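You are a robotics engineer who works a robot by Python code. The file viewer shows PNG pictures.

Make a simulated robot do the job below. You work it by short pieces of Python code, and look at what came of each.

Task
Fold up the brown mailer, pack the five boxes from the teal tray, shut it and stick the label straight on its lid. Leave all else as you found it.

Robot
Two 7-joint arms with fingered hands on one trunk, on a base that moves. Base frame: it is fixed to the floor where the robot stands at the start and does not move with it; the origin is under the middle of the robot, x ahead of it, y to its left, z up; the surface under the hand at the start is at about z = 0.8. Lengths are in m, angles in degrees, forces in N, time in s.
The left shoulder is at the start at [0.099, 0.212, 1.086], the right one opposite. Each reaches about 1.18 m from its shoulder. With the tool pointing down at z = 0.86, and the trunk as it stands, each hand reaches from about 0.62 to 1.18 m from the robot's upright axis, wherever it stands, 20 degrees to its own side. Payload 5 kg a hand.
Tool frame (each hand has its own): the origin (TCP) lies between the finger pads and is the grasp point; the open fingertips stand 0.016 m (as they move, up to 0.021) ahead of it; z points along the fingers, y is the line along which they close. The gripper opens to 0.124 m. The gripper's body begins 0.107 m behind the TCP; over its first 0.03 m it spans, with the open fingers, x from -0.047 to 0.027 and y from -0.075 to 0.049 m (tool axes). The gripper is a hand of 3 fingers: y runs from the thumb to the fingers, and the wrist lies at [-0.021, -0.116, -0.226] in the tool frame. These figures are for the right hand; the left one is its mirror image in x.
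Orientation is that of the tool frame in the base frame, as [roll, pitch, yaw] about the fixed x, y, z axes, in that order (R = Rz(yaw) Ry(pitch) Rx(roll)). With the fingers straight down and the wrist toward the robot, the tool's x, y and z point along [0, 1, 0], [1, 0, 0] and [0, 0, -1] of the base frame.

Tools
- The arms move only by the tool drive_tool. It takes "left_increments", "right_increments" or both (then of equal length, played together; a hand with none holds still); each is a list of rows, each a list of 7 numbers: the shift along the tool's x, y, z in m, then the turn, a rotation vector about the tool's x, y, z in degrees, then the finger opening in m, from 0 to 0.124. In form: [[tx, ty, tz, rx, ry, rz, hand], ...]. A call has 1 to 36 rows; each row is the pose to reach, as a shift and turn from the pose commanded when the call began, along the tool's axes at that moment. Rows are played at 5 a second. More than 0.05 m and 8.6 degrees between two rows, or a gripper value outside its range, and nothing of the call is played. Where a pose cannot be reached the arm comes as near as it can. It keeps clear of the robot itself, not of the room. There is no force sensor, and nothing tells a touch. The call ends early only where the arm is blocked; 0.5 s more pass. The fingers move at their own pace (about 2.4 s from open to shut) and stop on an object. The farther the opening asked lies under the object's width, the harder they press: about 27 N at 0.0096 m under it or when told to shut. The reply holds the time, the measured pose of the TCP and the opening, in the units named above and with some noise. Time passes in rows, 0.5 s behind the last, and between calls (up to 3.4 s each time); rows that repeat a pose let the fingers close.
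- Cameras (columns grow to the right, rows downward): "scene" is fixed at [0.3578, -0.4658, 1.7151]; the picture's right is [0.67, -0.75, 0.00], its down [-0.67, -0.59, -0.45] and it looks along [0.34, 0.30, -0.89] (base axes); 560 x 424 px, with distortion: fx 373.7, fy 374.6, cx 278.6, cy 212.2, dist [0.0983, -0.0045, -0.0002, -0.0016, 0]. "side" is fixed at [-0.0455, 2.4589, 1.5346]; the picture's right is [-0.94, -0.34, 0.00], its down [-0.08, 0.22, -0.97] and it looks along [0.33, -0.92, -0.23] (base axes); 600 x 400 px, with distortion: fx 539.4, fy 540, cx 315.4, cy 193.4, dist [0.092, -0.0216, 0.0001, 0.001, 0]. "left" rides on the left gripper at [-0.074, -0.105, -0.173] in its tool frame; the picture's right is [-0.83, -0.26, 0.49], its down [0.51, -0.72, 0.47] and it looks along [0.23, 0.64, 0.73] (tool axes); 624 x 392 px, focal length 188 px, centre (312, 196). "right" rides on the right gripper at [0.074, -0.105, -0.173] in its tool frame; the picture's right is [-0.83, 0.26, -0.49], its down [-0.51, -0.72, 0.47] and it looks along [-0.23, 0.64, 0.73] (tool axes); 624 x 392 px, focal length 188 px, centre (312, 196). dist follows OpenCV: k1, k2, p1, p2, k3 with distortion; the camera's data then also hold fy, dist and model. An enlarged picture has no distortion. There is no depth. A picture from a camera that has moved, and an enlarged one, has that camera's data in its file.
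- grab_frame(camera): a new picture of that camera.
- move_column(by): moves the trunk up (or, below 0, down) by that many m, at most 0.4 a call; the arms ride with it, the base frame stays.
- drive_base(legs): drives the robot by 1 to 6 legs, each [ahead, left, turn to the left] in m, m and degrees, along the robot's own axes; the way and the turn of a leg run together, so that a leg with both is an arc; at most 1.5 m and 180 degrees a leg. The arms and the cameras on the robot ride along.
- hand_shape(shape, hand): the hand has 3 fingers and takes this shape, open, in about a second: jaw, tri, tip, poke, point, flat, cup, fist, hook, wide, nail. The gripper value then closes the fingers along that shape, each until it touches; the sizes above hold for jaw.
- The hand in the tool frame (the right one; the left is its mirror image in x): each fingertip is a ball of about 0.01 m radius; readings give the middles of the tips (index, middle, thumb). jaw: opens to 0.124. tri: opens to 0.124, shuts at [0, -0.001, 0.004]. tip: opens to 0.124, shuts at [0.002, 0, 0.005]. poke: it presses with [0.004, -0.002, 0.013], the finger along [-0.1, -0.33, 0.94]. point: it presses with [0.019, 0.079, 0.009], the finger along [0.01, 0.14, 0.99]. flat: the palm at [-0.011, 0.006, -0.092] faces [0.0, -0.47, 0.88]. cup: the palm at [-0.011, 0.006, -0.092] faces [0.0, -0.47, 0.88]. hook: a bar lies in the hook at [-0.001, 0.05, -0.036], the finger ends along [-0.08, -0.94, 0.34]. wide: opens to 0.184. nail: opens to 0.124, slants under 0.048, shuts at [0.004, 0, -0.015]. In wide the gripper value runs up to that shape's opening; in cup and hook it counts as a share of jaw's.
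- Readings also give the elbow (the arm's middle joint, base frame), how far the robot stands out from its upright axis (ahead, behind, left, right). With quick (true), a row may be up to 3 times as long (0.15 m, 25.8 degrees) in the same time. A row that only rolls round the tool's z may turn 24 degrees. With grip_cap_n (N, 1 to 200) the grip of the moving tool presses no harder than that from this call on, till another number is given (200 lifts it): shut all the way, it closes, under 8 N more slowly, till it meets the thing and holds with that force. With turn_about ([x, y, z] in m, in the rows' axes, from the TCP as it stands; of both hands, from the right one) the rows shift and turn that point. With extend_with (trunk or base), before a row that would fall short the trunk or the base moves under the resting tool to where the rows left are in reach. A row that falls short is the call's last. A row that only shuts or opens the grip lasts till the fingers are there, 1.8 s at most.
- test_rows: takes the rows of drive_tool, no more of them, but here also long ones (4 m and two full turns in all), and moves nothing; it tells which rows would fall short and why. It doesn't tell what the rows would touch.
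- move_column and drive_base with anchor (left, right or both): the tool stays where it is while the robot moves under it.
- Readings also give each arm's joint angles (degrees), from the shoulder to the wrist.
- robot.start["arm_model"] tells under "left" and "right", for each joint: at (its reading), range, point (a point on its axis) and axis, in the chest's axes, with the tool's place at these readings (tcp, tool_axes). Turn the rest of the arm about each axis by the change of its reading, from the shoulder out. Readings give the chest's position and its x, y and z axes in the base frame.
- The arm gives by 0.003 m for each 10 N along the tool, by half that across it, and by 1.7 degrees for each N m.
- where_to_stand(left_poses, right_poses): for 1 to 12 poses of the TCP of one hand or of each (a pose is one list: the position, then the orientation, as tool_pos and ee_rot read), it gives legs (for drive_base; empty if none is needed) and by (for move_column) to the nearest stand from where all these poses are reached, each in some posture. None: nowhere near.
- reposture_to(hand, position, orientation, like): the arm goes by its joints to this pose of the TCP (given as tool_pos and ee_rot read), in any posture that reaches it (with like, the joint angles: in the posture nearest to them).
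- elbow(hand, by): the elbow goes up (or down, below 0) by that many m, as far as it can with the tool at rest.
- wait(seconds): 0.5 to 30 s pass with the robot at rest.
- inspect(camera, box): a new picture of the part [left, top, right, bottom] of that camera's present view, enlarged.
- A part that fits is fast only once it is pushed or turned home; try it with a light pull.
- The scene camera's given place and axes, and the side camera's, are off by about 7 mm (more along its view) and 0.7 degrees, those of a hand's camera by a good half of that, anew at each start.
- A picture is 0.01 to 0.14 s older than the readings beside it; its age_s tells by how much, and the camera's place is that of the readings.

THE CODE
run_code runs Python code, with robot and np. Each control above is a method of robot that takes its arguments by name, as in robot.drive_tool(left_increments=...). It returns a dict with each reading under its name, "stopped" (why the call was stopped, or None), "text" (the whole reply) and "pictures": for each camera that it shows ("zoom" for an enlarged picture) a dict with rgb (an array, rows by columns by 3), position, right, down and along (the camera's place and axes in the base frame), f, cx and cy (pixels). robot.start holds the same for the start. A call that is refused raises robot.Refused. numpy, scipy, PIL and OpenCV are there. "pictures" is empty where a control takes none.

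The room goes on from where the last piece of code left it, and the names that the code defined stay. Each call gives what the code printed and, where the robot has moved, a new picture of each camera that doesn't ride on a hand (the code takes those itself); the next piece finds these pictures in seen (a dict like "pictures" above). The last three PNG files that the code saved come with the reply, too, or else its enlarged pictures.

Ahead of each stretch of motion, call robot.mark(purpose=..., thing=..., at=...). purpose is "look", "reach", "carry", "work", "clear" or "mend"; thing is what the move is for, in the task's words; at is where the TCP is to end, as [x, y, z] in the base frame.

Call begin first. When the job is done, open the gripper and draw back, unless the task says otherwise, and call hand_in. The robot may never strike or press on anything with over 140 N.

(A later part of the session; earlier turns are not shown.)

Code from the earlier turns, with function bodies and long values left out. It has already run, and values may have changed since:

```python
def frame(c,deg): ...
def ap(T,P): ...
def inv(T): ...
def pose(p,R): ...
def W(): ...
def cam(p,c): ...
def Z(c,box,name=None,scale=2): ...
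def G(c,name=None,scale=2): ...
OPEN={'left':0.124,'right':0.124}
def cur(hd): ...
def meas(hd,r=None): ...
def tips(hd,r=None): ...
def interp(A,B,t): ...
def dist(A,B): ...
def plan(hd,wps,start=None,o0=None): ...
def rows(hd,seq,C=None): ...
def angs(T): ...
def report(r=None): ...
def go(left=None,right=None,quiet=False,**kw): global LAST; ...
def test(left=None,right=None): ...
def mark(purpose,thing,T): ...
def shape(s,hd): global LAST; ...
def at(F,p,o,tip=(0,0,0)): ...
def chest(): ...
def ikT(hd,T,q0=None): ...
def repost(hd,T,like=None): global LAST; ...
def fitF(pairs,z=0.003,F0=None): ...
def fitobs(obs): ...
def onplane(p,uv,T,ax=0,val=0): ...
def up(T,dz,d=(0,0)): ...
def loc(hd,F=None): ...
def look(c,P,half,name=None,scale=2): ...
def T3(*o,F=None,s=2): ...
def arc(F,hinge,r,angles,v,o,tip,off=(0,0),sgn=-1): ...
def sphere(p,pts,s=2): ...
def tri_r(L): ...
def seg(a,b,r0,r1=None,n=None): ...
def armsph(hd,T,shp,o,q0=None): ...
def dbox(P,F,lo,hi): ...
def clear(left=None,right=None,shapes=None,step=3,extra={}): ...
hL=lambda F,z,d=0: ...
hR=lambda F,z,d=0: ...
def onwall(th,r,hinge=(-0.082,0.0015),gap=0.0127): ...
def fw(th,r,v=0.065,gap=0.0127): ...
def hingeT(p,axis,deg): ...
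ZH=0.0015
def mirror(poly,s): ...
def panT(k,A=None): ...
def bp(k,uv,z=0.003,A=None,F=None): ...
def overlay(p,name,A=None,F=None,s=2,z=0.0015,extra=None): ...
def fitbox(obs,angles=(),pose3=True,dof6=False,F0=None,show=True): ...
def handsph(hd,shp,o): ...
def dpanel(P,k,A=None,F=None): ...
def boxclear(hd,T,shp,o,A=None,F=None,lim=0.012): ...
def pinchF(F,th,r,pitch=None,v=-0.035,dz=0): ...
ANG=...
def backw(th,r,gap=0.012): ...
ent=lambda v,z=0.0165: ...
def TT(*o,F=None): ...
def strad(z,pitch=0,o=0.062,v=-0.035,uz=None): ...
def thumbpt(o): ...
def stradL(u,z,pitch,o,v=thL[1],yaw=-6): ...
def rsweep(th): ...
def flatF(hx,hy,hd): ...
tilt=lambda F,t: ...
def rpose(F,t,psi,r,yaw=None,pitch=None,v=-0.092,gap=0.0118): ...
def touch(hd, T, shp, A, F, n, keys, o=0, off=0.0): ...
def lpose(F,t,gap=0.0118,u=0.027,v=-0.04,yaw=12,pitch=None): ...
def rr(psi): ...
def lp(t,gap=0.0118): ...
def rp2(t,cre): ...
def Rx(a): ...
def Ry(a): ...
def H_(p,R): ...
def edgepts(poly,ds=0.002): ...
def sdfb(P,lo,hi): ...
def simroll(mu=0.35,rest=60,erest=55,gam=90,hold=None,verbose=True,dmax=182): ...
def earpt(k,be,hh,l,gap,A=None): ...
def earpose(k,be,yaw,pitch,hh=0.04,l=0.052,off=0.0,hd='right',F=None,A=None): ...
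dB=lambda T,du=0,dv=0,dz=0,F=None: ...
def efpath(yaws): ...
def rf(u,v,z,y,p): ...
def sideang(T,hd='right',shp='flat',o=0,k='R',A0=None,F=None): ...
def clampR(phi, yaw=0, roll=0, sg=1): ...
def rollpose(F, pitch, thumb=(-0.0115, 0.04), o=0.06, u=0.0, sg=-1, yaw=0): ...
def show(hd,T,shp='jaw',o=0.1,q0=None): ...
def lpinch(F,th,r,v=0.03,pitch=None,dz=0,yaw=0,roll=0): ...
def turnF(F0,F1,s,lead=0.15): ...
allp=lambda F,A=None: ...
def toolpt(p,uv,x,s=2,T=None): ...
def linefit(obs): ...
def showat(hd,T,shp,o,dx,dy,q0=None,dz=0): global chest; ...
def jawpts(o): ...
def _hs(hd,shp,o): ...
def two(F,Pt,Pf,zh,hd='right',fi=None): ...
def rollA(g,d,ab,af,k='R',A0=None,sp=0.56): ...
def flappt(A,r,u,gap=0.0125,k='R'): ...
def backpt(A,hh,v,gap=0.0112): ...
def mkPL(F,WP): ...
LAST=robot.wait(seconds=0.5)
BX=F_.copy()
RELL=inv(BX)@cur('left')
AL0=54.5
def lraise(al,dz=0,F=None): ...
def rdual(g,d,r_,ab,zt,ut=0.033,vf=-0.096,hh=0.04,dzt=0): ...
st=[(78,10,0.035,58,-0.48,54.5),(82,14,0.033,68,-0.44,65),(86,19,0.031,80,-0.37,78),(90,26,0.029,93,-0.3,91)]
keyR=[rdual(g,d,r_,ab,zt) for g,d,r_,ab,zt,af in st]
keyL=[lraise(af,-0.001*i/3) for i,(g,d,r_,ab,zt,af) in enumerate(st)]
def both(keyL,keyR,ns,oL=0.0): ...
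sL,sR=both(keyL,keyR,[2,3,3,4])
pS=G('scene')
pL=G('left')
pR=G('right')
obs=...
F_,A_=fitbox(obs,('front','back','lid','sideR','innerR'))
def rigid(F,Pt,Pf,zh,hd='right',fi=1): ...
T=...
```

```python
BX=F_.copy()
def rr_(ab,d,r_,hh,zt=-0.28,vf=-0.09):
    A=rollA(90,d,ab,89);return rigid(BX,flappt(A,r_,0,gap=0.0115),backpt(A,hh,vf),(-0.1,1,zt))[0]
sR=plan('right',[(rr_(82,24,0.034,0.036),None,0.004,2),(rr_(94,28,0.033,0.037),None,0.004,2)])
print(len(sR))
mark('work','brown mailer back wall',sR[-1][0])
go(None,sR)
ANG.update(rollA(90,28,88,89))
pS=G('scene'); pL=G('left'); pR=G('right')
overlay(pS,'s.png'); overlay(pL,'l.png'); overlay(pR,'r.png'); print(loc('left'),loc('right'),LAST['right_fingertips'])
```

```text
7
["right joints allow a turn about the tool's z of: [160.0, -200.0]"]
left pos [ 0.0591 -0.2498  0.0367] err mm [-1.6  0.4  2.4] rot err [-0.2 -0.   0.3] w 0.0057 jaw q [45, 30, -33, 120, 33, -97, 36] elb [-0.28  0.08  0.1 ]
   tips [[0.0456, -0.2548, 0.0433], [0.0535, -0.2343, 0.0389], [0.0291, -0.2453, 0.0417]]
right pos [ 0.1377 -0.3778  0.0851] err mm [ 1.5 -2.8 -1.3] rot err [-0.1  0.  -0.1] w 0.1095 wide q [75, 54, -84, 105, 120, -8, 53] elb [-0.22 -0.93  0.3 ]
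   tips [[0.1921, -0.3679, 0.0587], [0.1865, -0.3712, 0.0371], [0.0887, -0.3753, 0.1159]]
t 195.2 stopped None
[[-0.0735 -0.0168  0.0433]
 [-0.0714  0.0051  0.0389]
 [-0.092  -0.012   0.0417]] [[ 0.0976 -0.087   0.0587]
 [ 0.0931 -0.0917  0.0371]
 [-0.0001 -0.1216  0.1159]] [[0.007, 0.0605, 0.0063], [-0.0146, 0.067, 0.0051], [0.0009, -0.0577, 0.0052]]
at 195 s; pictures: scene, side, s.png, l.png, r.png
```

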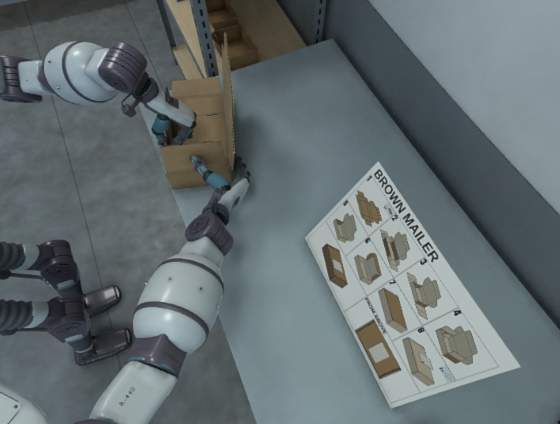

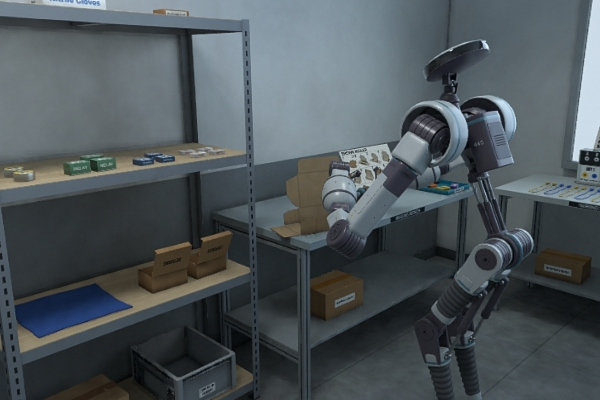

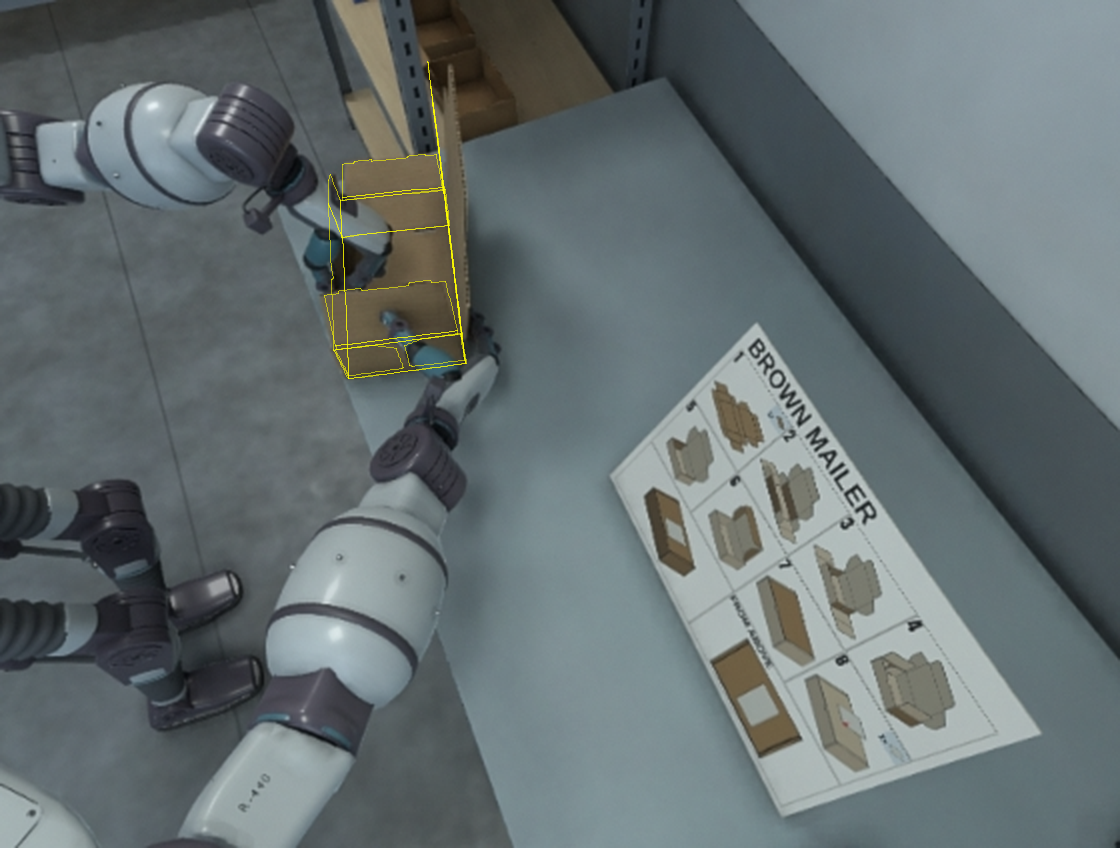

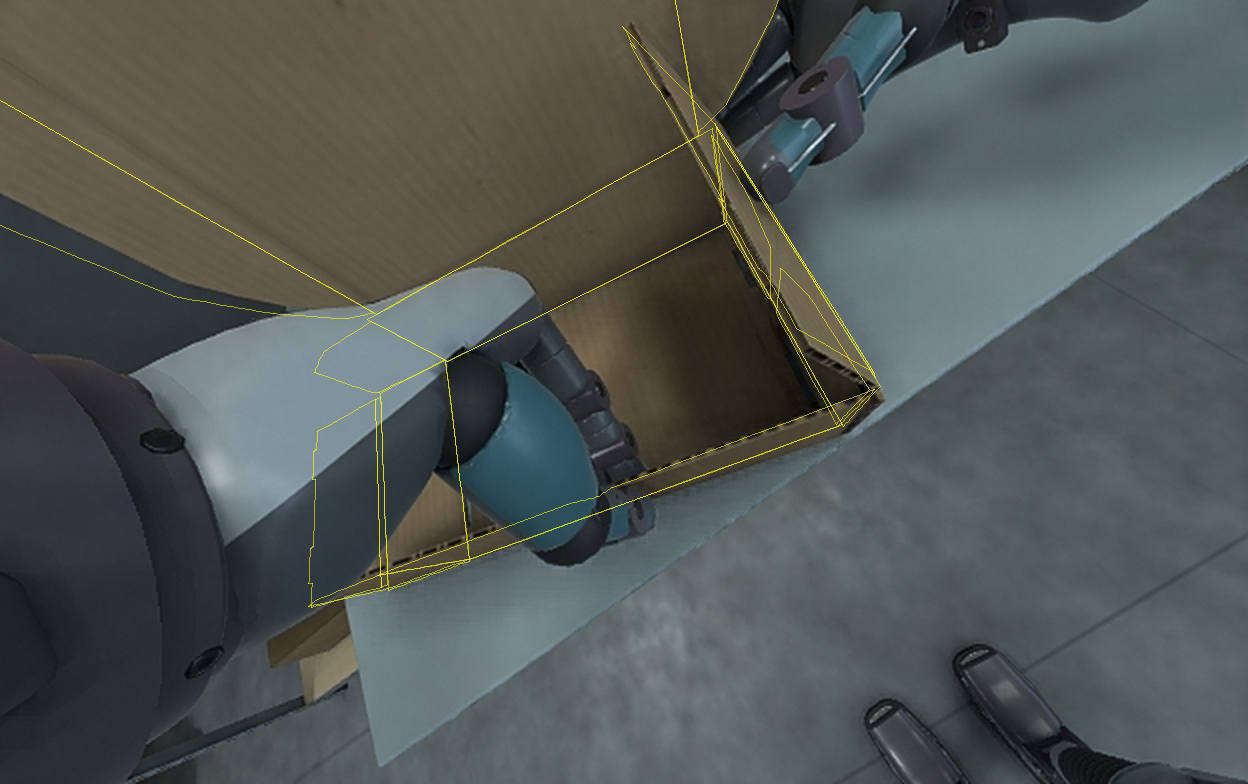

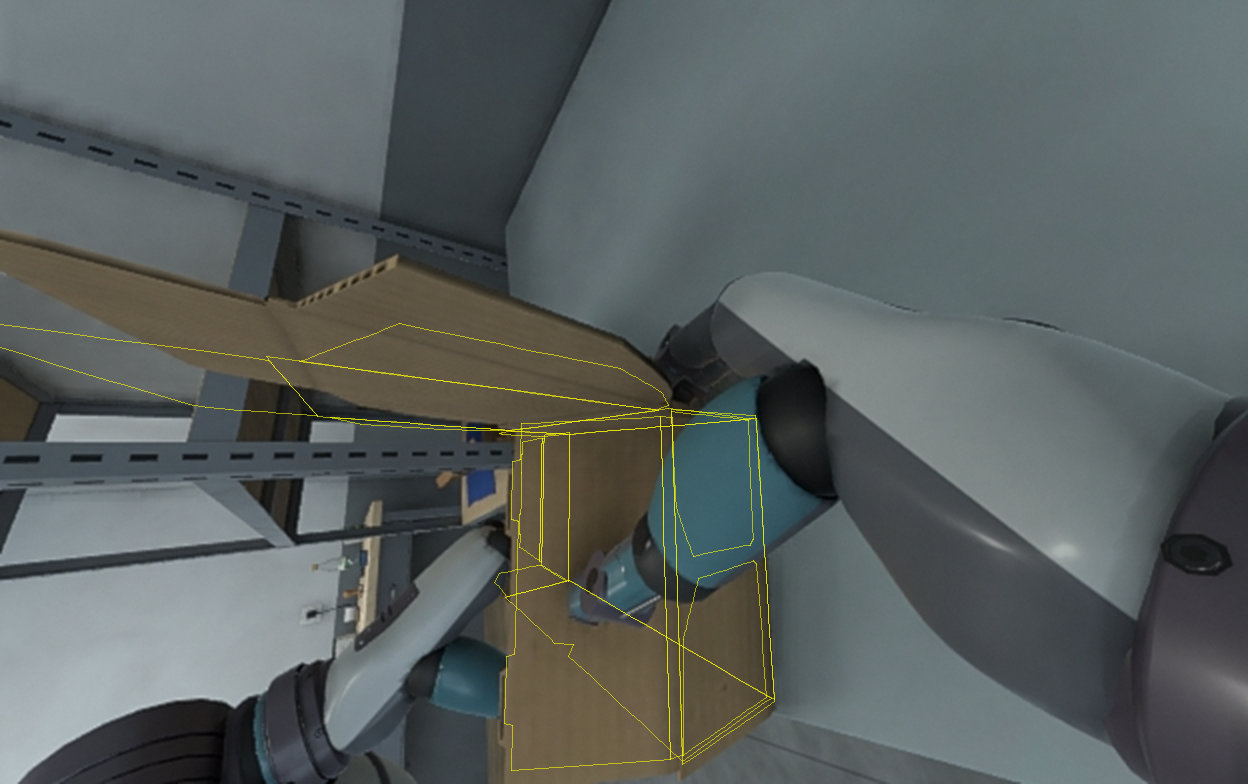

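```python
BX=BX@frame([-0.002,0,0],0)
wp=[(rr_(97,36,0.032,0.037),None,0.004,2),(rr_(98,54,0.030,0.035),None,0.004,2),(rr_(99,75,0.027,0.033),None,0.004,2),(rr_(99,93,0.024,0.031),None,0.004,2)]
sR=plan('right',wp); print(len(sR),[ap(inv(BX),ap(w[0],np.array(LAST['right_fingertips'])[[1,2]])).round(3).tolist() for w in wp]); clear(None,sR)
mark('work','brown mailer right inner wall',sR[-1][0])
go(None,sR)
ANG.update(rollA(90,90,88,89,sp=0.65))
pS=G('scene'); pL=G('left'); pR=G('right')
overlay(pS,'s.png'); overlay(pL,'l.png'); overlay(pR,'r.png'); print(loc('left'),loc('right'),LAST['right_fingertips'])
```

```text
11 [[[0.088, -0.09, 0.04], [-0.01, -0.116, 0.114]], [[0.087, -0.09, 0.038], [-0.016, -0.107, 0.108]], [[0.087, -0.09, 0.036], [-0.022, -0.101, 0.098]], [[0.087, -0.09, 0.034], [-0.025, -0.098, 0.089]]]
clear: {('right', 'table(hand)'): (0.029, 10), 'LR': (0.069, 10)} ik err 0.0001 {'left': [70, 47, -66, 120, 45, -80, 57], 'right': [96, 51, -116, 113, 139, 24, 32]}
["right joints allow a turn about the tool's z of: [170.0, -300.0]"]
left pos [ 0.0606 -0.2485  0.0369] err mm [-0.1  1.7  2.6] rot err [-0.3  0.2  0.1] w 0.0063 jaw q [45, 30, -33, 120, 33, -97, 36] elb [-0.27  0.08  0.1 ]
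   tips [[0.0471, -0.253, 0.0434], [0.0555, -0.2328, 0.0397], [0.0307, -0.2439, 0.042]]
right pos [ 0.1249 -0.3611  0.073 ] err mm [ 3.2 -1.5  2.5] rot err [ 0.3 -0.5 -0.6] w 0.1004 wide q [103, 48, -125, 113, 134, 28, 41] elb [-0.13 -0.9   0.41]
   tips [[0.1805, -0.363, 0.0626], [0.1792, -0.369, 0.038], [0.0812, -0.3483, 0.0915]]
t 197.8 stopped None
[[-0.0706 -0.0147  0.0434]
 [-0.0678  0.0071  0.0397]
 [-0.0888 -0.0102  0.042 ]] [[ 0.0872 -0.0854  0.0626]
 [ 0.0875 -0.0915  0.038 ]
 [-0.0125 -0.0975  0.0915]] [[0.0094, 0.0556, 0.0053], [-0.0147, 0.0632, 0.0048], [0.0041, -0.0488, 0.0044]]
at 198 s; pictures: scene, side, s.png, l.png, r.png
```

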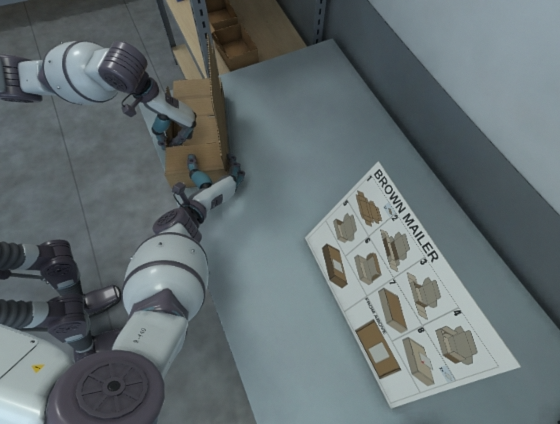

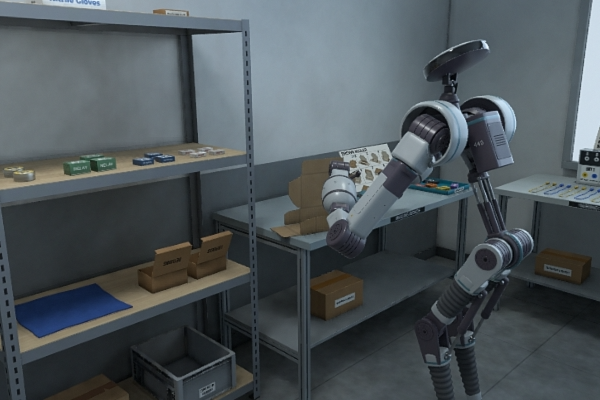

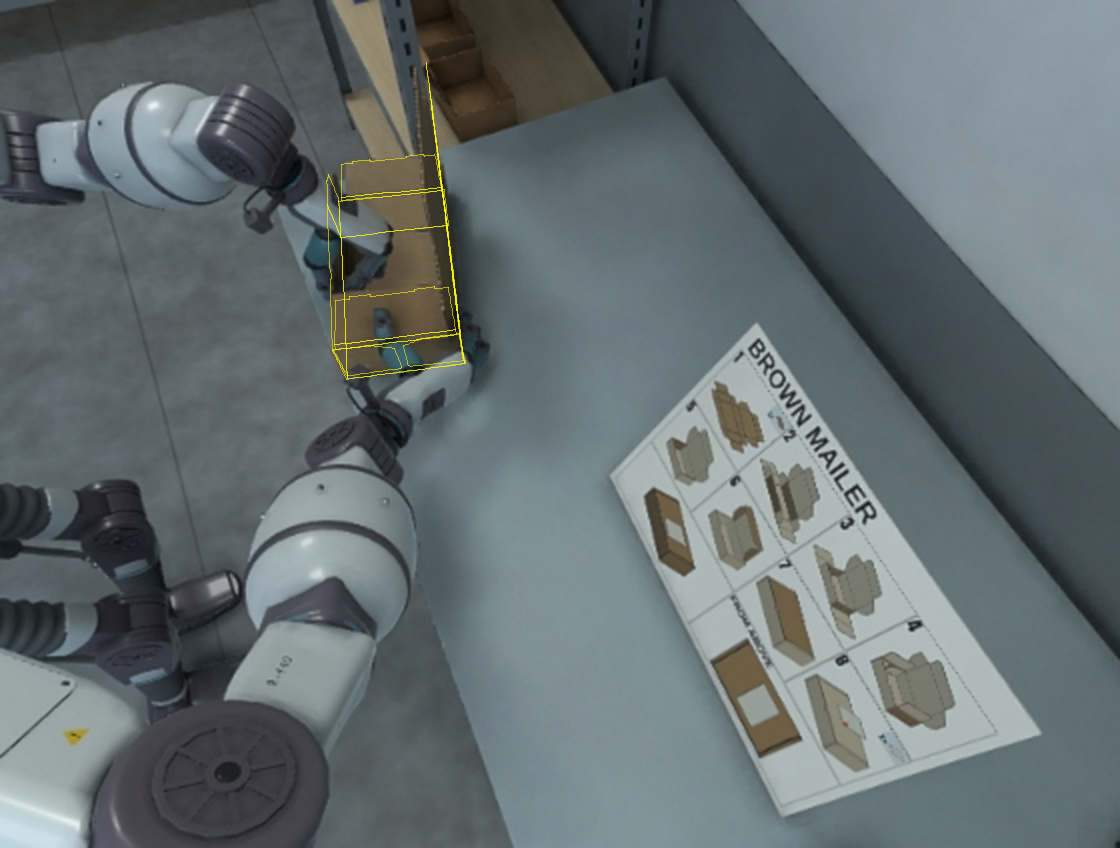

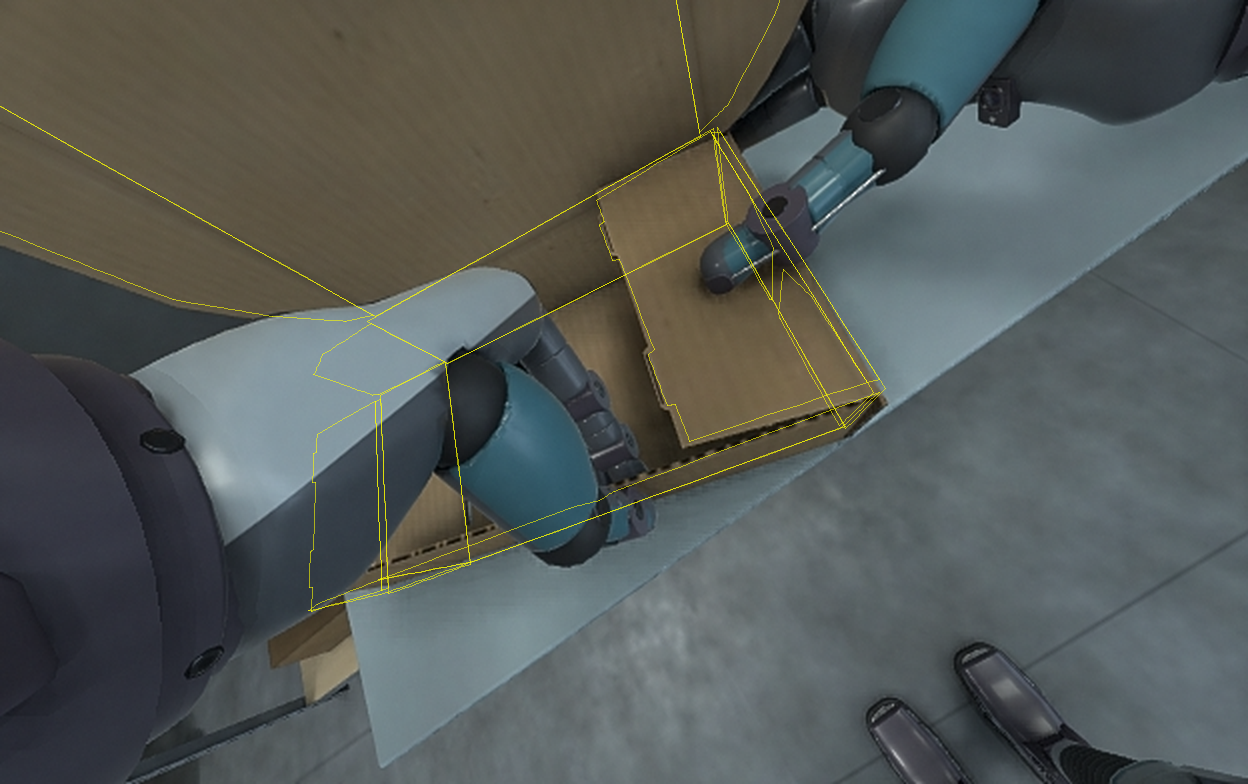

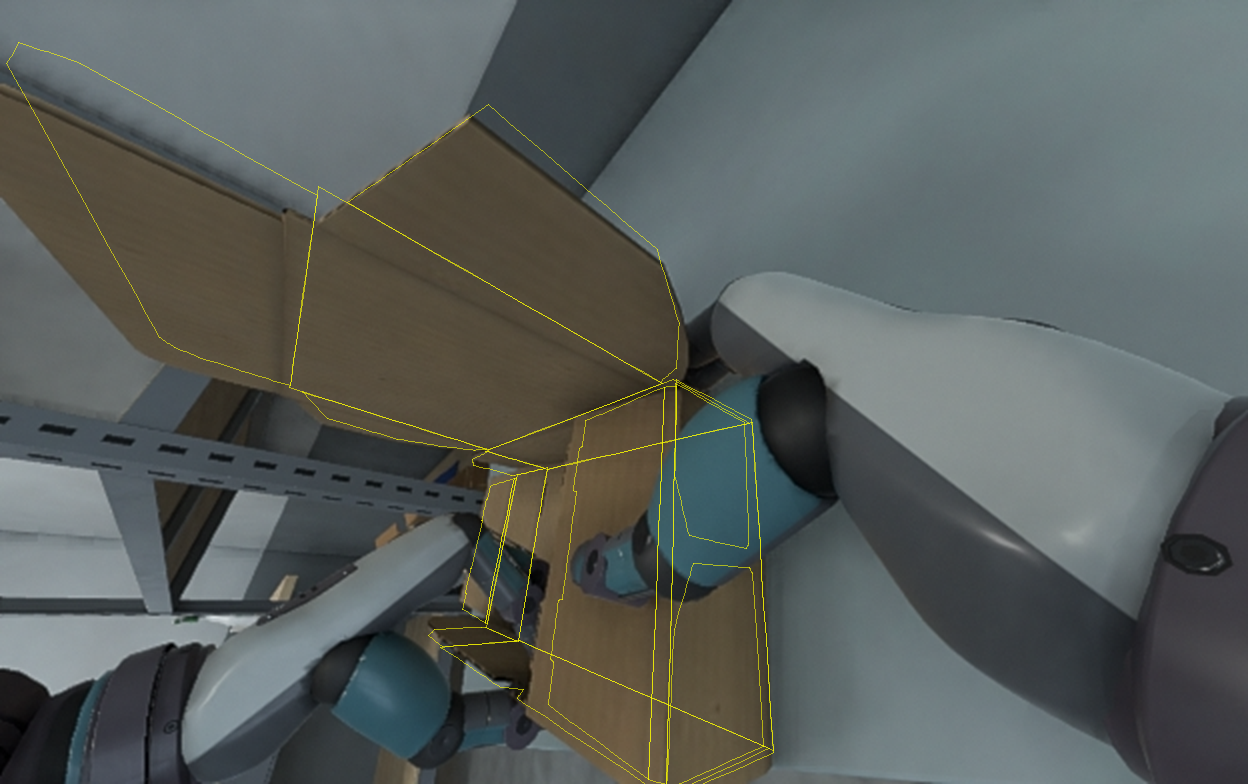

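```python
import inspect as _i
report()
print(loc('left'),loc('right'))
ps=look('scene',ap(BX,(0,0,0.05)),0.33,'a.png',2)
pl=G('left','b.png');pr=G('right','c.png')
```

```text
left pos [ 0.0606 -0.2485  0.0369] err mm [-0.1  1.7  2.6] rot err [-0.3  0.2  0.1] w 0.0063 jaw q [45, 30, -33, 120, 33, -97, 36] elb [-0.27  0.08  0.1 ]
   tips [[0.0471, -0.253, 0.0434], [0.0555, -0.2328, 0.0397], [0.0307, -0.2439, 0.042]]
right pos [ 0.1249 -0.3611  0.073 ] err mm [ 3.2 -1.5  2.5] rot err [ 0.3 -0.5 -0.6] w 0.1004 wide q [103, 48, -125, 113, 134, 28, 41] elb [-0.13 -0.9   0.41]
   tips [[0.1805, -0.363, 0.0626], [0.1792, -0.369, 0.038], [0.0812, -0.3483, 0.0915]]
t 197.8 stopped None
[[-0.0706 -0.0147  0.0434]
 [-0.0678  0.0071  0.0397]
 [-0.0888 -0.0102  0.042 ]] [[ 0.0872 -0.0854  0.0626]
 [ 0.0875 -0.0915  0.038 ]
 [-0.0125 -0.0975  0.0915]]
at 198 s; pictures: a.png, b.png, c.png
```

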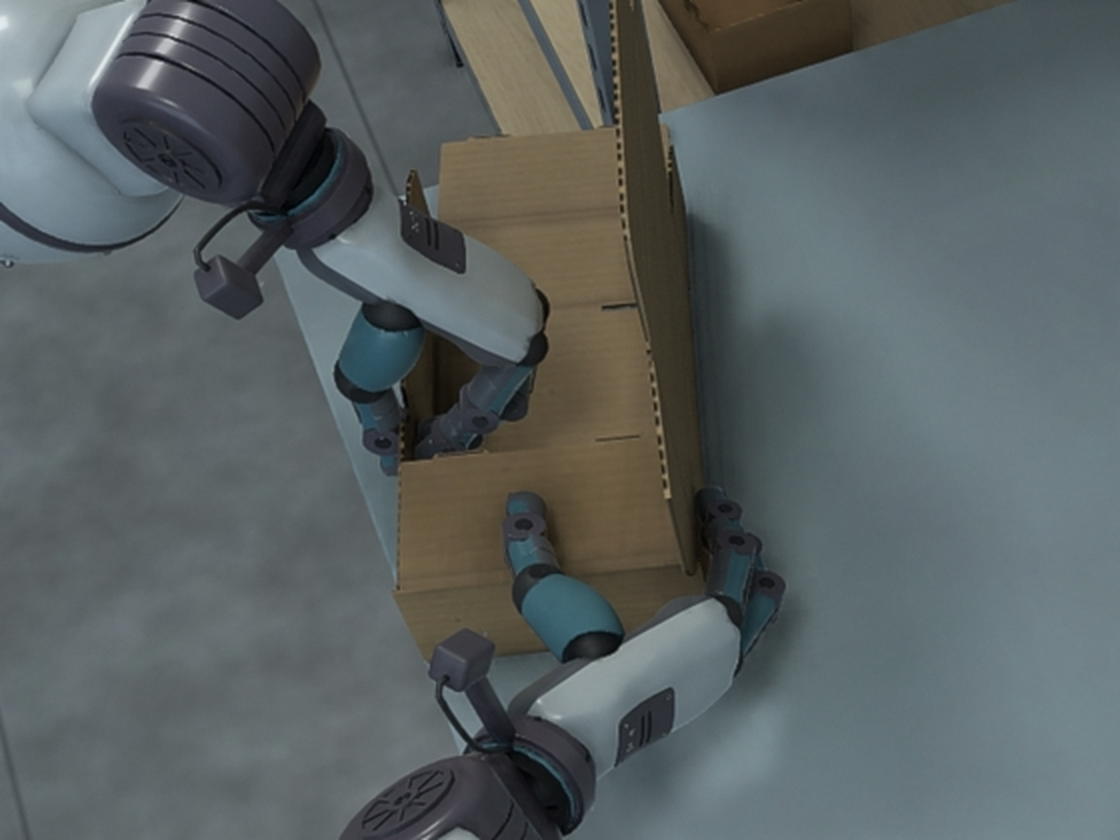

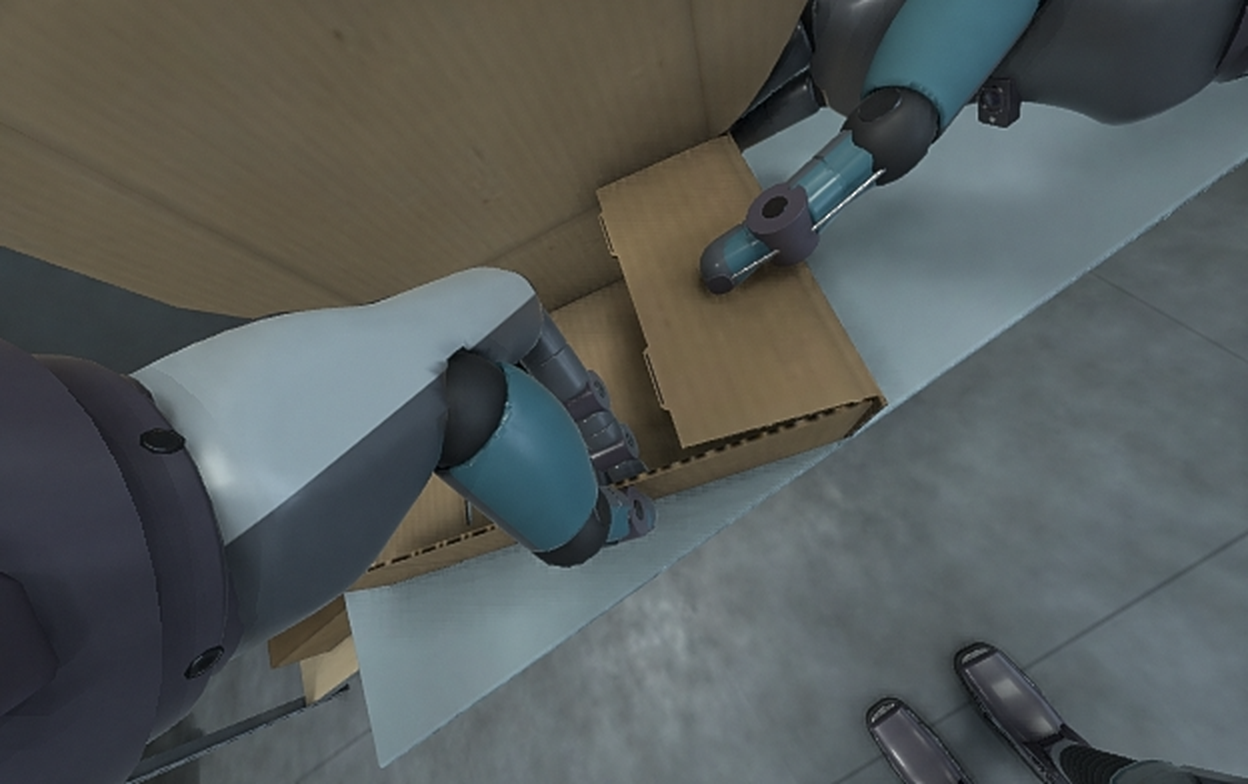

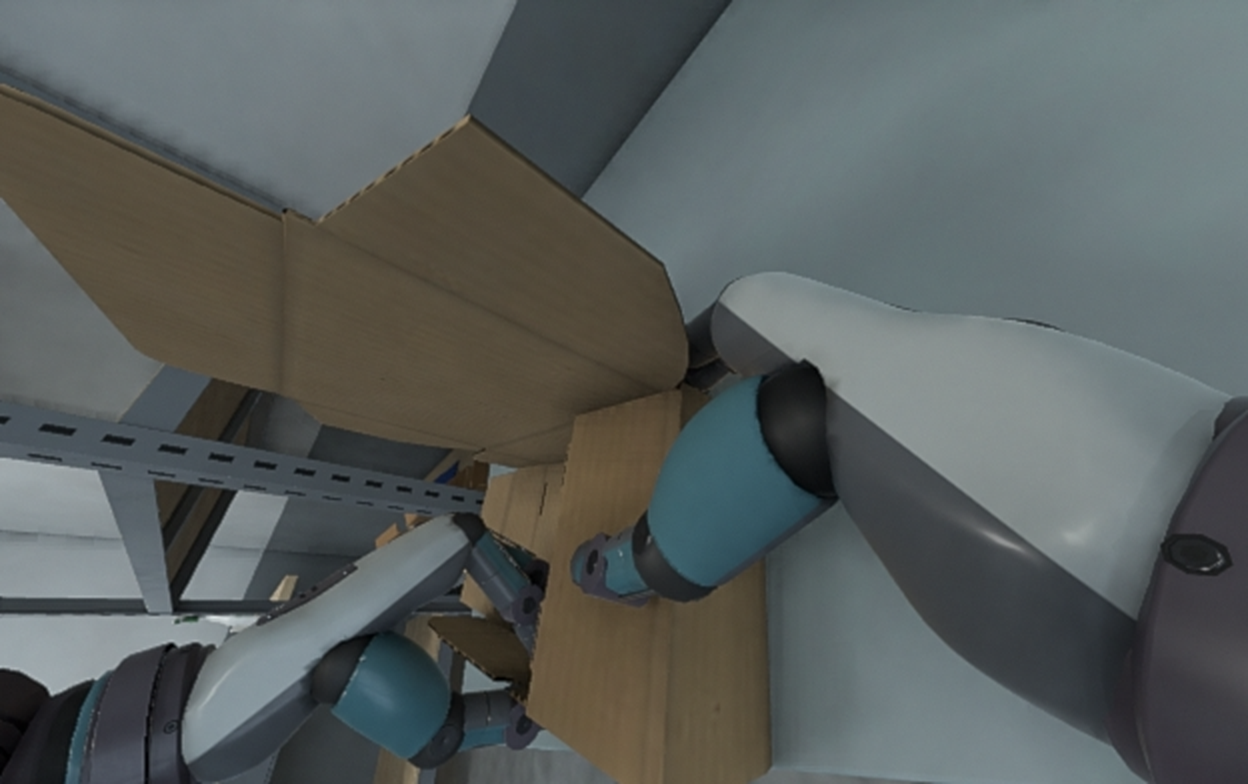

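```python
def sph_now(hd):
    T=meas(hd);o=LAST[hd+'_width'];P,R,nh,q,e=armsph(hd,T,LAST[hd+'_shape'],o);return P,R,nh
PRn,RRn,nhR=sph_now('right')
Pb=ap(inv(BX),PRn)
print(np.c_[Pb,RRn].round(3)[:nhR][::3])
def LR(T,o,shp='jaw',q0=None,other=None):
    P,R,nh,q,e=armsph('left',T,shp,o,q0);PR_,RR_=(PRn,RRn) if other is None else other
    d=np.linalg.norm(P[:,None]-PR_[None],axis=2)-R[:,None]-RR_[None];i,j=np.unravel_index(d.argmin(),d.shape)
    dl=min((dpanel(P,k)-R).min() for k in('lid','tuck','dustR','dustL'))
    return round(float(d.min()),3),ap(inv(BX),P[i]).round(3).tolist(),round(float(dl),3),q.round().astype(int).tolist(),round(e,4)
A=rollA(90,90,89,85)
for u in(-0.045,-0.055,-0.062):
  for zf in(0.05,0.065):
    for zu in(0,0.25,0.45):
        T,o=two(BX,flappt(A,0.048,u),(u,-0.141,zf),(zu,0.3,-1),'left')
        print(u,zf,zu,round(o,3),LR(T,o))
```

```text
[[ 0.023 -0.213  0.118  0.018]
 [ 0.011 -0.191  0.111  0.016]
 [-0.    -0.169  0.105  0.015]
 [-0.006 -0.153  0.101  0.012]
 [-0.014 -0.129  0.097  0.012]
 [-0.019 -0.115  0.094  0.012]
 [ 0.085 -0.184  0.092  0.012]
 [ 0.093 -0.164  0.084  0.012]
 [ 0.101 -0.145  0.076  0.012]
 [ 0.107 -0.132  0.07   0.012]
 [ 0.105 -0.111  0.064  0.011]
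 [ 0.1   -0.098  0.062  0.01 ]
 [ 0.077 -0.191  0.067  0.012]
 [ 0.086 -0.171  0.059  0.012]
 [ 0.094 -0.152  0.051  0.012]
 [ 0.099 -0.139  0.045  0.012]
 [ 0.097 -0.118  0.041  0.011]
 [ 0.093 -0.104  0.039  0.01 ]
 [ 0.074 -0.189  0.098  0.018]
 [ 0.048 -0.209  0.112  0.02 ]
 [ 0.022 -0.228  0.126  0.021]
 [ 0.057 -0.203  0.077  0.019]
 [ 0.031 -0.222  0.091  0.02 ]
 [ 0.005 -0.242  0.104  0.022]
 [-0.037 -0.326  0.16   0.066]
 [-0.01  -0.273  0.181  0.01 ]
 [-0.015 -0.269  0.199  0.01 ]
 [-0.02  -0.264  0.217  0.01 ]]
-0.045 0.05 0 0.057 (0.009, [-0.032, -0.185, 0.101], 0.064, [84, 26, -75, 108, 70, -94, -31], np.float64(0.0001))
-0.045 0.05 0.25 0.057 (0.011, [-0.045, -0.075, 0.092], 0.11, [80, 29, -74, 116, 58, -91, -36], np.float64(0.0))
-0.045 0.05 0.45 0.057 (0.011, [-0.045, -0.075, 0.092], 0.11, [77, 32, -74, 122, 49, -88, -40], np.float64(0.0))
-0.045 0.065 0 0.05 (0.007, [-0.033, -0.178, 0.107], 0.063, [79, 29, -67, 109, 74, -90, -36], np.float64(0.0001))
-0.045 0.065 0.25 0.05 (0.011, [-0.045, -0.075, 0.092], 0.107, [75, 32, -66, 117, 63, -86, -40], np.float64(0.0))
-0.045 0.065 0.45 0.05 (0.011, [-0.045, -0.075, 0.092], 0.107, [72, 35, -66, 122, 55, -81, -44], np.float64(0.0))
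-0.055 0.05 0 0.057 (0.017, [-0.055, -0.077, 0.099], 0.074, [83, 27, -75, 109, 70, -94, -30], np.float64(0.0001))
-0.055 0.05 0.25 0.057 (0.018, [-0.055, -0.075, 0.092], 0.119, [80, 30, -74, 118, 58, -91, -35], np.float64(0.0))
-0.055 0.05 0.45 0.057 (0.018, [-0.055, -0.075, 0.092], 0.12, [77, 32, -74, 123, 49, -88, -39], np.float64(0.0))
-0.055 0.065 0 0.05 (0.016, [-0.043, -0.178, 0.107], 0.073, [78, 30, -67, 111, 73, -90, -35], np.float64(0.0001))
-0.055 0.065 0.25 0.05 (0.018, [-0.055, -0.075, 0.092], 0.117, [75, 33, -66, 119, 63, -86, -40], np.float64(0.0))
-0.055 0.065 0.45 0.05 (0.018, [-0.055, -0.075, 0.092], 0.117, [72, 35, -66, 124, 54, -82, -43], np.float64(0.0))
-0.062 0.05 0 0.057 (0.023, [-0.062, -0.077, 0.099], 0.081, [83, 27, -75, 111, 69, -94, -29], np.float64(0.0001))
-0.062 0.05 0.25 0.057 (0.024, [-0.062, -0.075, 0.092], 0.126, [80, 30, -74, 119, 58, -91, -34], np.float64(0.0))
-0.062 0.05 0.45 0.057 (0.024, [-0.062, -0.075, 0.092], 0.127, [77, 32, -74, 124, 49, -88, -39], np.float64(0.0))
-0.062 0.065 0 0.05 (0.023, [-0.05, -0.178, 0.107], 0.079, [78, 30, -67, 112, 73, -90, -35], np.float64(0.0001))
-0.062 0.065 0.25 0.05 (0.024, [-0.062, -0.075, 0.092], 0.124, [74, 33, -66, 120, 62, -86, -39], np.float64(0.0))
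-0.062 0.065 0.45 0.05 (0.024, [-0.062, -0.075, 0.092], 0.124, [71, 36, -66, 125, 54, -82, -43], np.float64(0.0))
at 198 s; pictures: none, as the robot has not moved
```

```python
print([j['range'] for j in robot.start['arm_model']['left']['joints']] if 'joints' in robot.start['arm_model']['left'] else robot.start['arm_model']['left'].keys())
obs=[('innerR',(0.0755,-0.279,0.0),pl,(597,190),2),('innerR',(-0.0755,-0.279,0.0),pl,(683,447),2),('sideR',(-0.083,-0.2015,0.0),pl,(884,400),2),('sideR',(0.083,-0.2015,0.0),pl,(728,133),2),
('innerR',(-0.0755,-0.279,0.0),ps,(402,463),2),('sideR',(-0.083,-0.2015,0.0),ps,(394,592),2),('sideR',(-0.083,-0.128,0.0),ps,(430,659),2),('innerL',(-0.0755,0.279),ps,(442,143),2),
('base',(0.027,-0.1218+0.2436),ps,(602,308),2)]
F,A=fitbox(obs,('sideR','innerR'))
overlay(ps,'a.png',A,F);overlay(pl,'b.png',A,F)
```

```text
dict_keys(['at', 'range', 'point', 'axis', 'slides', 'tcp', 'tool_axes'])
pose [ 0.1192 -0.2563  0.    ] [ -0.    0.  -17.3] {'sideR': np.float64(89.5), 'innerR': np.float64(27.3)} res mm [0.8 1.  0.8 1.8 0.5 1.1 2.5 1.1 1.5]
at 198 s; pictures: a.png, b.png
```

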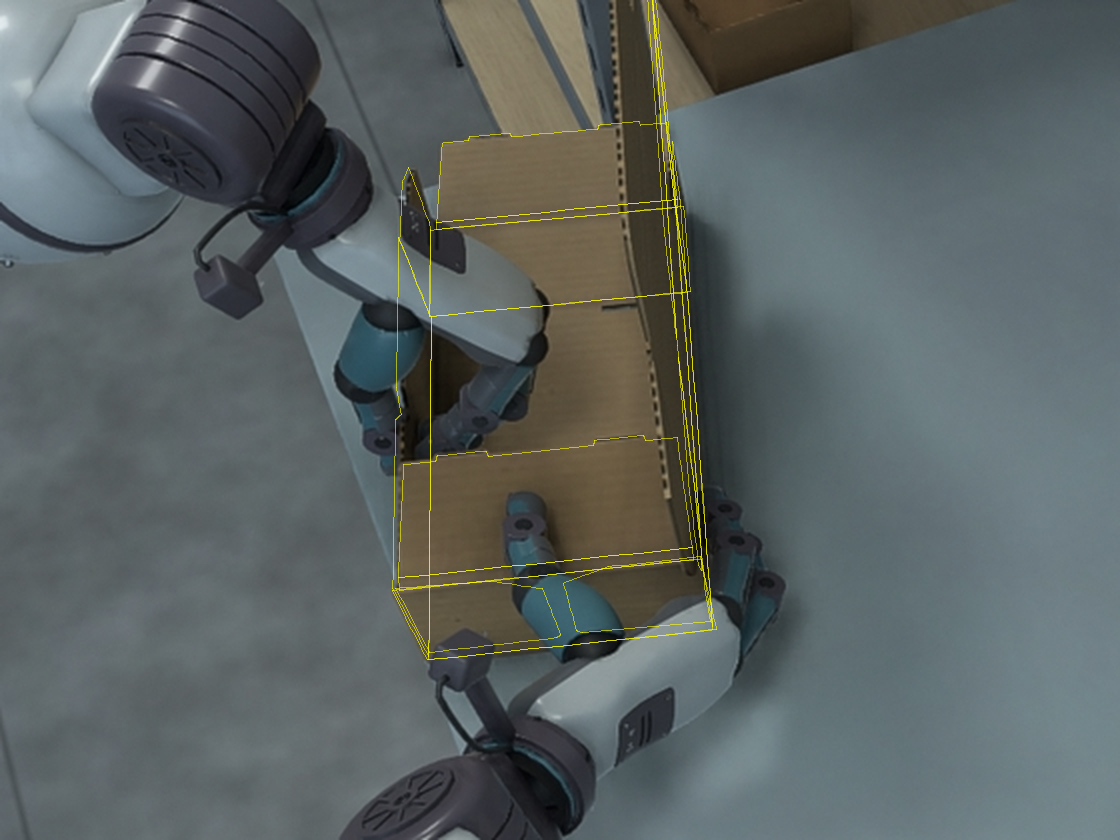

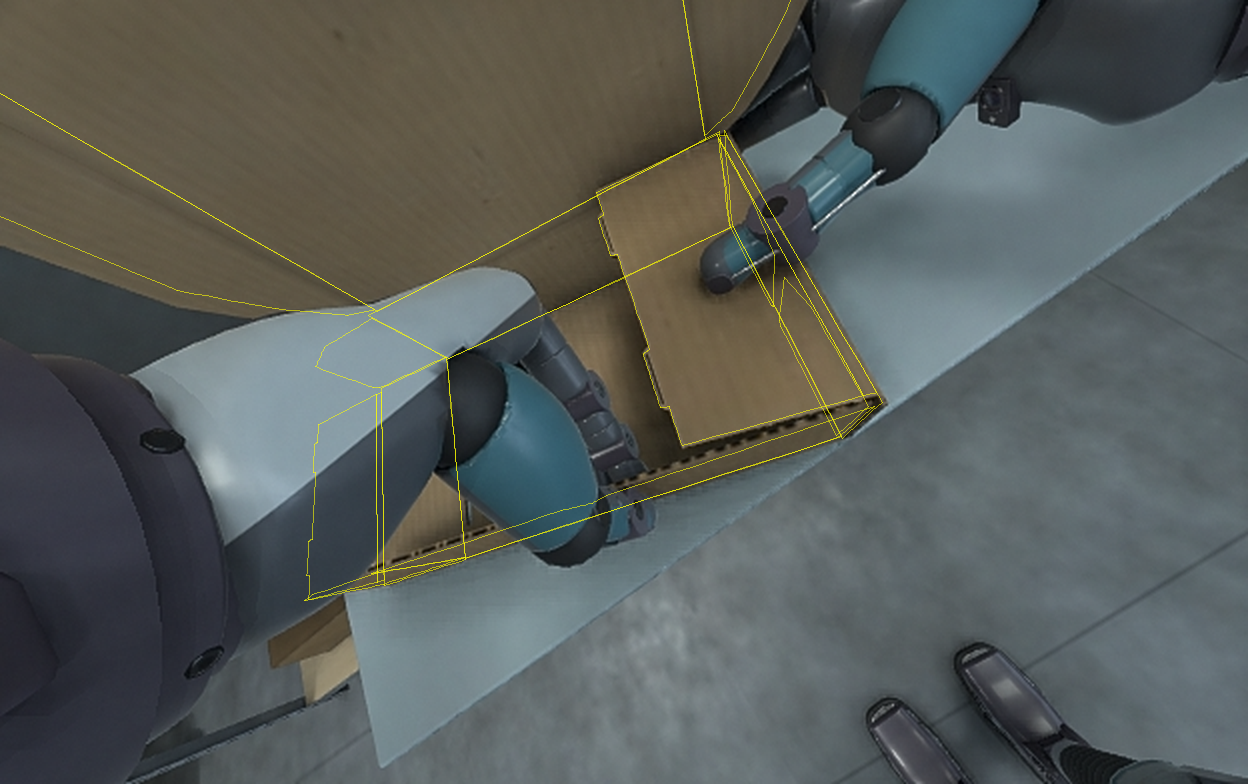

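```python
BX=F;ANG.update(A);ANG['front']=92;ANG['back']=91
print(robot.start['arm_model']['left']['range'])
print(loc('left'),loc('right'),LAST['right_fingertips'])
def sph_now(hd):
    T=meas(hd);tp=np.array(LAST[hd+'_fingertips']);shp=LAST[hd+'_shape']
    P,R,nh,q,e=armsph(hd,T,shp,LAST[hd+'_width'])
    if shp in('jaw','wide'):
        ot=np.interp(-tp[2,1],[0.011,0.072,0.102],[0,0.124,0.184]);of=np.interp(tp[:2,1].mean(),[0.01,0.072,0.1],[0,0.124,0.184])
        th,_=jawpts(ot);_,fs=jawpts(of);m=np.array([1,1,1] if hd=='right' else [-1,1,1])
        th=[x.copy() for x in th];d=tp[2]*m-th[3];th[3]+=d;th[2]+=d*0.7;th[1]+=d*0.3
        S=seg(th[0],th[1],0.018,0.014)+seg(th[1],th[2],0.012)+seg(th[2],th[3],0.012,0.0112)
        for i,f_ in enumerate(fs):
            f_=[x.copy() for x in f_];d=tp[i]*m-f_[3];f_[3]+=d;f_[2]+=d*0.7;f_[1]+=d*0.3
            S+=seg(f_[0],f_[1],0.012)+seg(f_[1],f_[2],0.0115,0.0105)+seg(f_[2],f_[3],0.0105,0.01)
        P0,R0=handsph(hd,shp,LAST[hd+'_width']);th0,fs0=jawpts(LAST[hd+'_width'])
        n0=len(seg(th0[0],th0[1],0.018,0.014)+seg(th0[1],th0[2],0.012)+seg(th0[2],th0[3],0.012,0.0112))+sum(len(seg(f_[0],f_[1],0.012)+seg(f_[1],f_[2],0.0115,0.0105)+seg(f_[2],f_[3],0.0105,0.01)) for f_ in fs0)
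        P=np.vstack([ap(T,np.array([s[0] for s in S])*m),P[n0:]]);R=np.r_[[s[1] for s in S],R[n0:]];nh=nh-n0+len(S)
    return P,R,nh
PRn,RRn,nhR=sph_now('right')
A1=dict(ANG);A1['front']=81
U=-0.054
TS,oS=two(BX,flappt(A1,0.048,U,gap=0.014),(U-0.003,-0.144,0.056),(0.2,0.3,-1),'left');print(oS)
L0=cur('left')
w1=dB(L0,-0.014,0,0.004);w2=dB(L0,-0.016,0.0,0.05);
w3=dB(interp(L0,TS,0.25),0,0,0);w3[:3,3]=ap(BX,(-0.085,-0.025,0.112))
w4=interp(L0,TS,0.8);w4[:3,3]=ap(BX,(-0.066,-0.10,0.13))
w5=dB(TS,-0.004,-0.006,0.04)
sL=plan('left',[(w1,0.045,0.004),(w2,0.056,0.016),(w3,None,0.02,8),(w4,oS+0.006,0.02,8),(w5,oS+0.006,0.015,8),(TS,oS,0.009)])
print(len(sL));q0=None
for i,(T,o) in enumerate(sL):
    r=LR(T,o,q0=q0);q0=np.array(r[3],float);print(i,round(o,3),r[0],r[2],r[3],boxclear('left',T,'jaw',o,A1,lim=0.008))
test(left=sL)
```

```text
[[-66.0, 170.0], [-23.0, 147.0], [-147.0, 147.0], [2.0, 144.0], [-164.0, 164.0], [-115.0, 115.0], [-172.0, 172.0]]
[[-0.0699 -0.0183  0.0434]
 [-0.0679  0.0035  0.0397]
 [-0.0883 -0.0145  0.042 ]] [[ 0.0902 -0.0838  0.0626]
 [ 0.0907 -0.0899  0.038 ]
 [-0.0091 -0.0992  0.0915]] [[0.0094, 0.0556, 0.0053], [-0.0147, 0.0632, 0.0048], [0.0041, -0.0488, 0.0044]]
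0.05811832472044072
26
0 0.006 0.067 0.067 [51, 37, -42, 120, 37, -92, 44] {'front': (-9, (0, -33, -18))}
1 0.018 0.067 0.07 [57, 42, -50, 121, 41, -88, 49] {'front': (-13, (0, -32, -13))}
2 0.03 0.067 0.072 [62, 45, -56, 121, 43, -84, 53] {'front': (-8, (0, -26, 4))}
3 0.042 0.067 0.073 [66, 47, -62, 122, 44, -82, 56] {'front': (-2, (0, -42, -27))}
4 0.048 0.066 0.072 [70, 48, -66, 123, 46, -81, 59] {'front': (2, (0, -40, -11))}
5 0.051 0.066 0.072 [75, 49, -69, 124, 49, -80, 60] {'front': (3, (0, -36, 3))}
6 0.055 0.065 0.072 [79, 50, -72, 124, 51, -80, 62] {}
7 0.056 0.056 0.075 [83, 51, -75, 125, 53, -78, 57] {}
8 0.056 0.047 0.077 [86, 50, -78, 125, 56, -77, 51] {'innerR': (6, (-9, 42, -1))}
9 0.056 0.04 0.08 [89, 50, -80, 125, 58, -76, 44] {'innerR': (0, (-9, 38, 5))}
10 0.056 0.033 0.081 [91, 49, -82, 125, 60, -76, 37] {'innerR': (1, (-9, 38, 5))}
11 0.057 0.024 0.08 [93, 47, -83, 124, 62, -75, 30] {'innerR': (4, (-9, 39, 5))}
12 0.059 0.019 0.081 [94, 46, -84, 124, 64, -75, 23] {'innerR': (6, (-9, 39, 5))}
13 0.06 0.012 0.083 [95, 44, -85, 123, 66, -75, 17] {}
14 0.061 0.01 0.086 [97, 42, -86, 122, 67, -76, 10] {}
15 0.062 0.011 0.09 [98, 40, -87, 122, 69, -76, 3] {}
16 0.063 0.013 0.095 [99, 38, -88, 121, 70, -76, -3] {}
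17 0.064 0.016 0.101 [100, 36, -89, 120, 72, -77, -10] {}
18 0.064 0.019 0.109 [101, 35, -90, 120, 73, -77, -17] {}
19 0.064 0.023 0.114 [101, 33, -91, 119, 74, -78, -23] {}
20 0.064 0.028 0.117 [101, 32, -92, 119, 74, -78, -30] {}
21 0.063 0.028 0.114 [101, 32, -92, 119, 73, -78, -30] {}
22 0.061 0.029 0.11 [100, 32, -92, 118, 72, -78, -31] {'sideR': (6, (-9, 41, 5)), 'spineR': (6, (-9, 41, 5))}
23 0.06 0.032 0.106 [99, 32, -92, 118, 72, -77, -31] {'sideR': (5, (-9, 40, 5)), 'spineR': (6, (-9, 40, 5))}
24 0.059 0.029 0.102 [98, 32, -92, 117, 71, -77, -32] {'efR': (6, (-9, 39, 5)), 'sideR': (3, (-9, 39, 5)), 'innerR': (6, (0, -40, 3))}
25 0.058 0.028 0.101 [97, 32, -92, 117, 70, -77, -32] {'efR': (5, (-9, 39, 5)), 'sideR': (2, (-9, 39, 5)), 'innerR': (1, (0, -40, 3))}
left_increments 26 every row is in reach
left fingertips at the last pose, as now bent (base frame): [[0.607, 0.127, 0.888], [0.617, 0.108, 0.888], [0.624, 0.133, 0.892]]
at 198 s; pictures: scene, side
```

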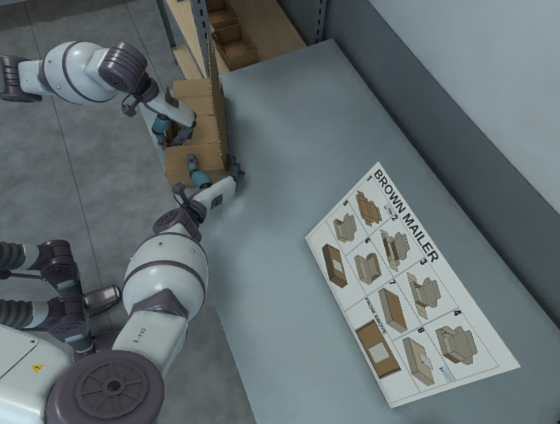

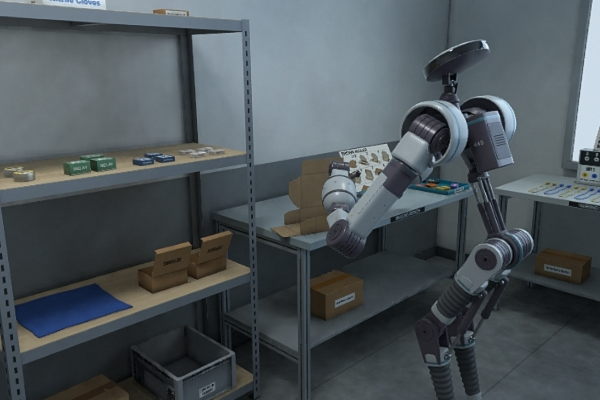

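```python
w2=dB(L0,-0.016,0.002,0.058)
w3=interp(L0,TS,0.25);w3[:3,3]=ap(BX,(-0.088,-0.018,0.125))
w4=interp(L0,TS,0.8);w4[:3,3]=ap(BX,(-0.07,-0.10,0.135))
TS0=dB(TS,0,-0.001,0.003)
sL=plan('left',[(w1,0.045,0.004),(w2,0.056,0.018),(w3,None,0.02,8),(w4,oS+0.006,0.02,8),(w5,oS+0.006,0.015,8),(TS0,oS,0.009)])
print([ (i,boxclear('left',T,'jaw',o,A1,lim=0.005)) for i,(T,o) in enumerate(sL) if i>5 and boxclear('left',T,'jaw',o,A1,lim=0.005)], min(LR(T,o)[0] for T,o in sL))
mark('reach','right side wall of the mailer',TS0)
go(left=sL)
print(loc('left'),loc('right'))
ps=look('scene',ap(BX,(0,0,0.05)),0.33,'a.png',2)
pl=G('left','b.png');pr=G('right','c.png')
```

```text
[(24, {'sideR': (4, (-9, 39, 5))}), (25, {'sideR': (3, (-9, 39, 5)), 'innerR': (4, (0, -40, 3))})] 0.019
["left joints allow a turn about the tool's z of: [80.0, -160.0]"]
left pos [ 0.0313 -0.3458  0.0828] err mm [1.1 1.1 0.7] rot err [-0.   0.1  0.2] w 0.0584 jaw q [73, 28, -65, 117, 59, -98, -42] elb [-0.11  0.05  0.22]
   tips [[0.0134, -0.3708, 0.0587], [0.0334, -0.382, 0.0603], [0.0463, -0.312, 0.1]]
right pos [ 0.1225 -0.358   0.0714] err mm [0.8 1.6 0.9] rot err [ 0.2  0.1 -0. ] w 0.0615 wide q [103, 48, -125, 113, 134, 27, 42] elb [-0.13 -0.9   0.4 ]
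   tips [[0.1627, -0.358, 0.064], [0.1565, -0.3624, 0.0418], [0.0858, -0.3474, 0.0869]]
t 203.7 stopped None
[[-0.0671 -0.1408  0.0587]
 [-0.0447 -0.1455  0.0603]
 [-0.0532 -0.0749  0.1   ]] [[ 0.0717 -0.0843  0.064 ]
 [ 0.0671 -0.0903  0.0418]
 [-0.0049 -0.0969  0.0869]]
at 204 s; pictures: scene, side, a.png, b.png, c.png
```

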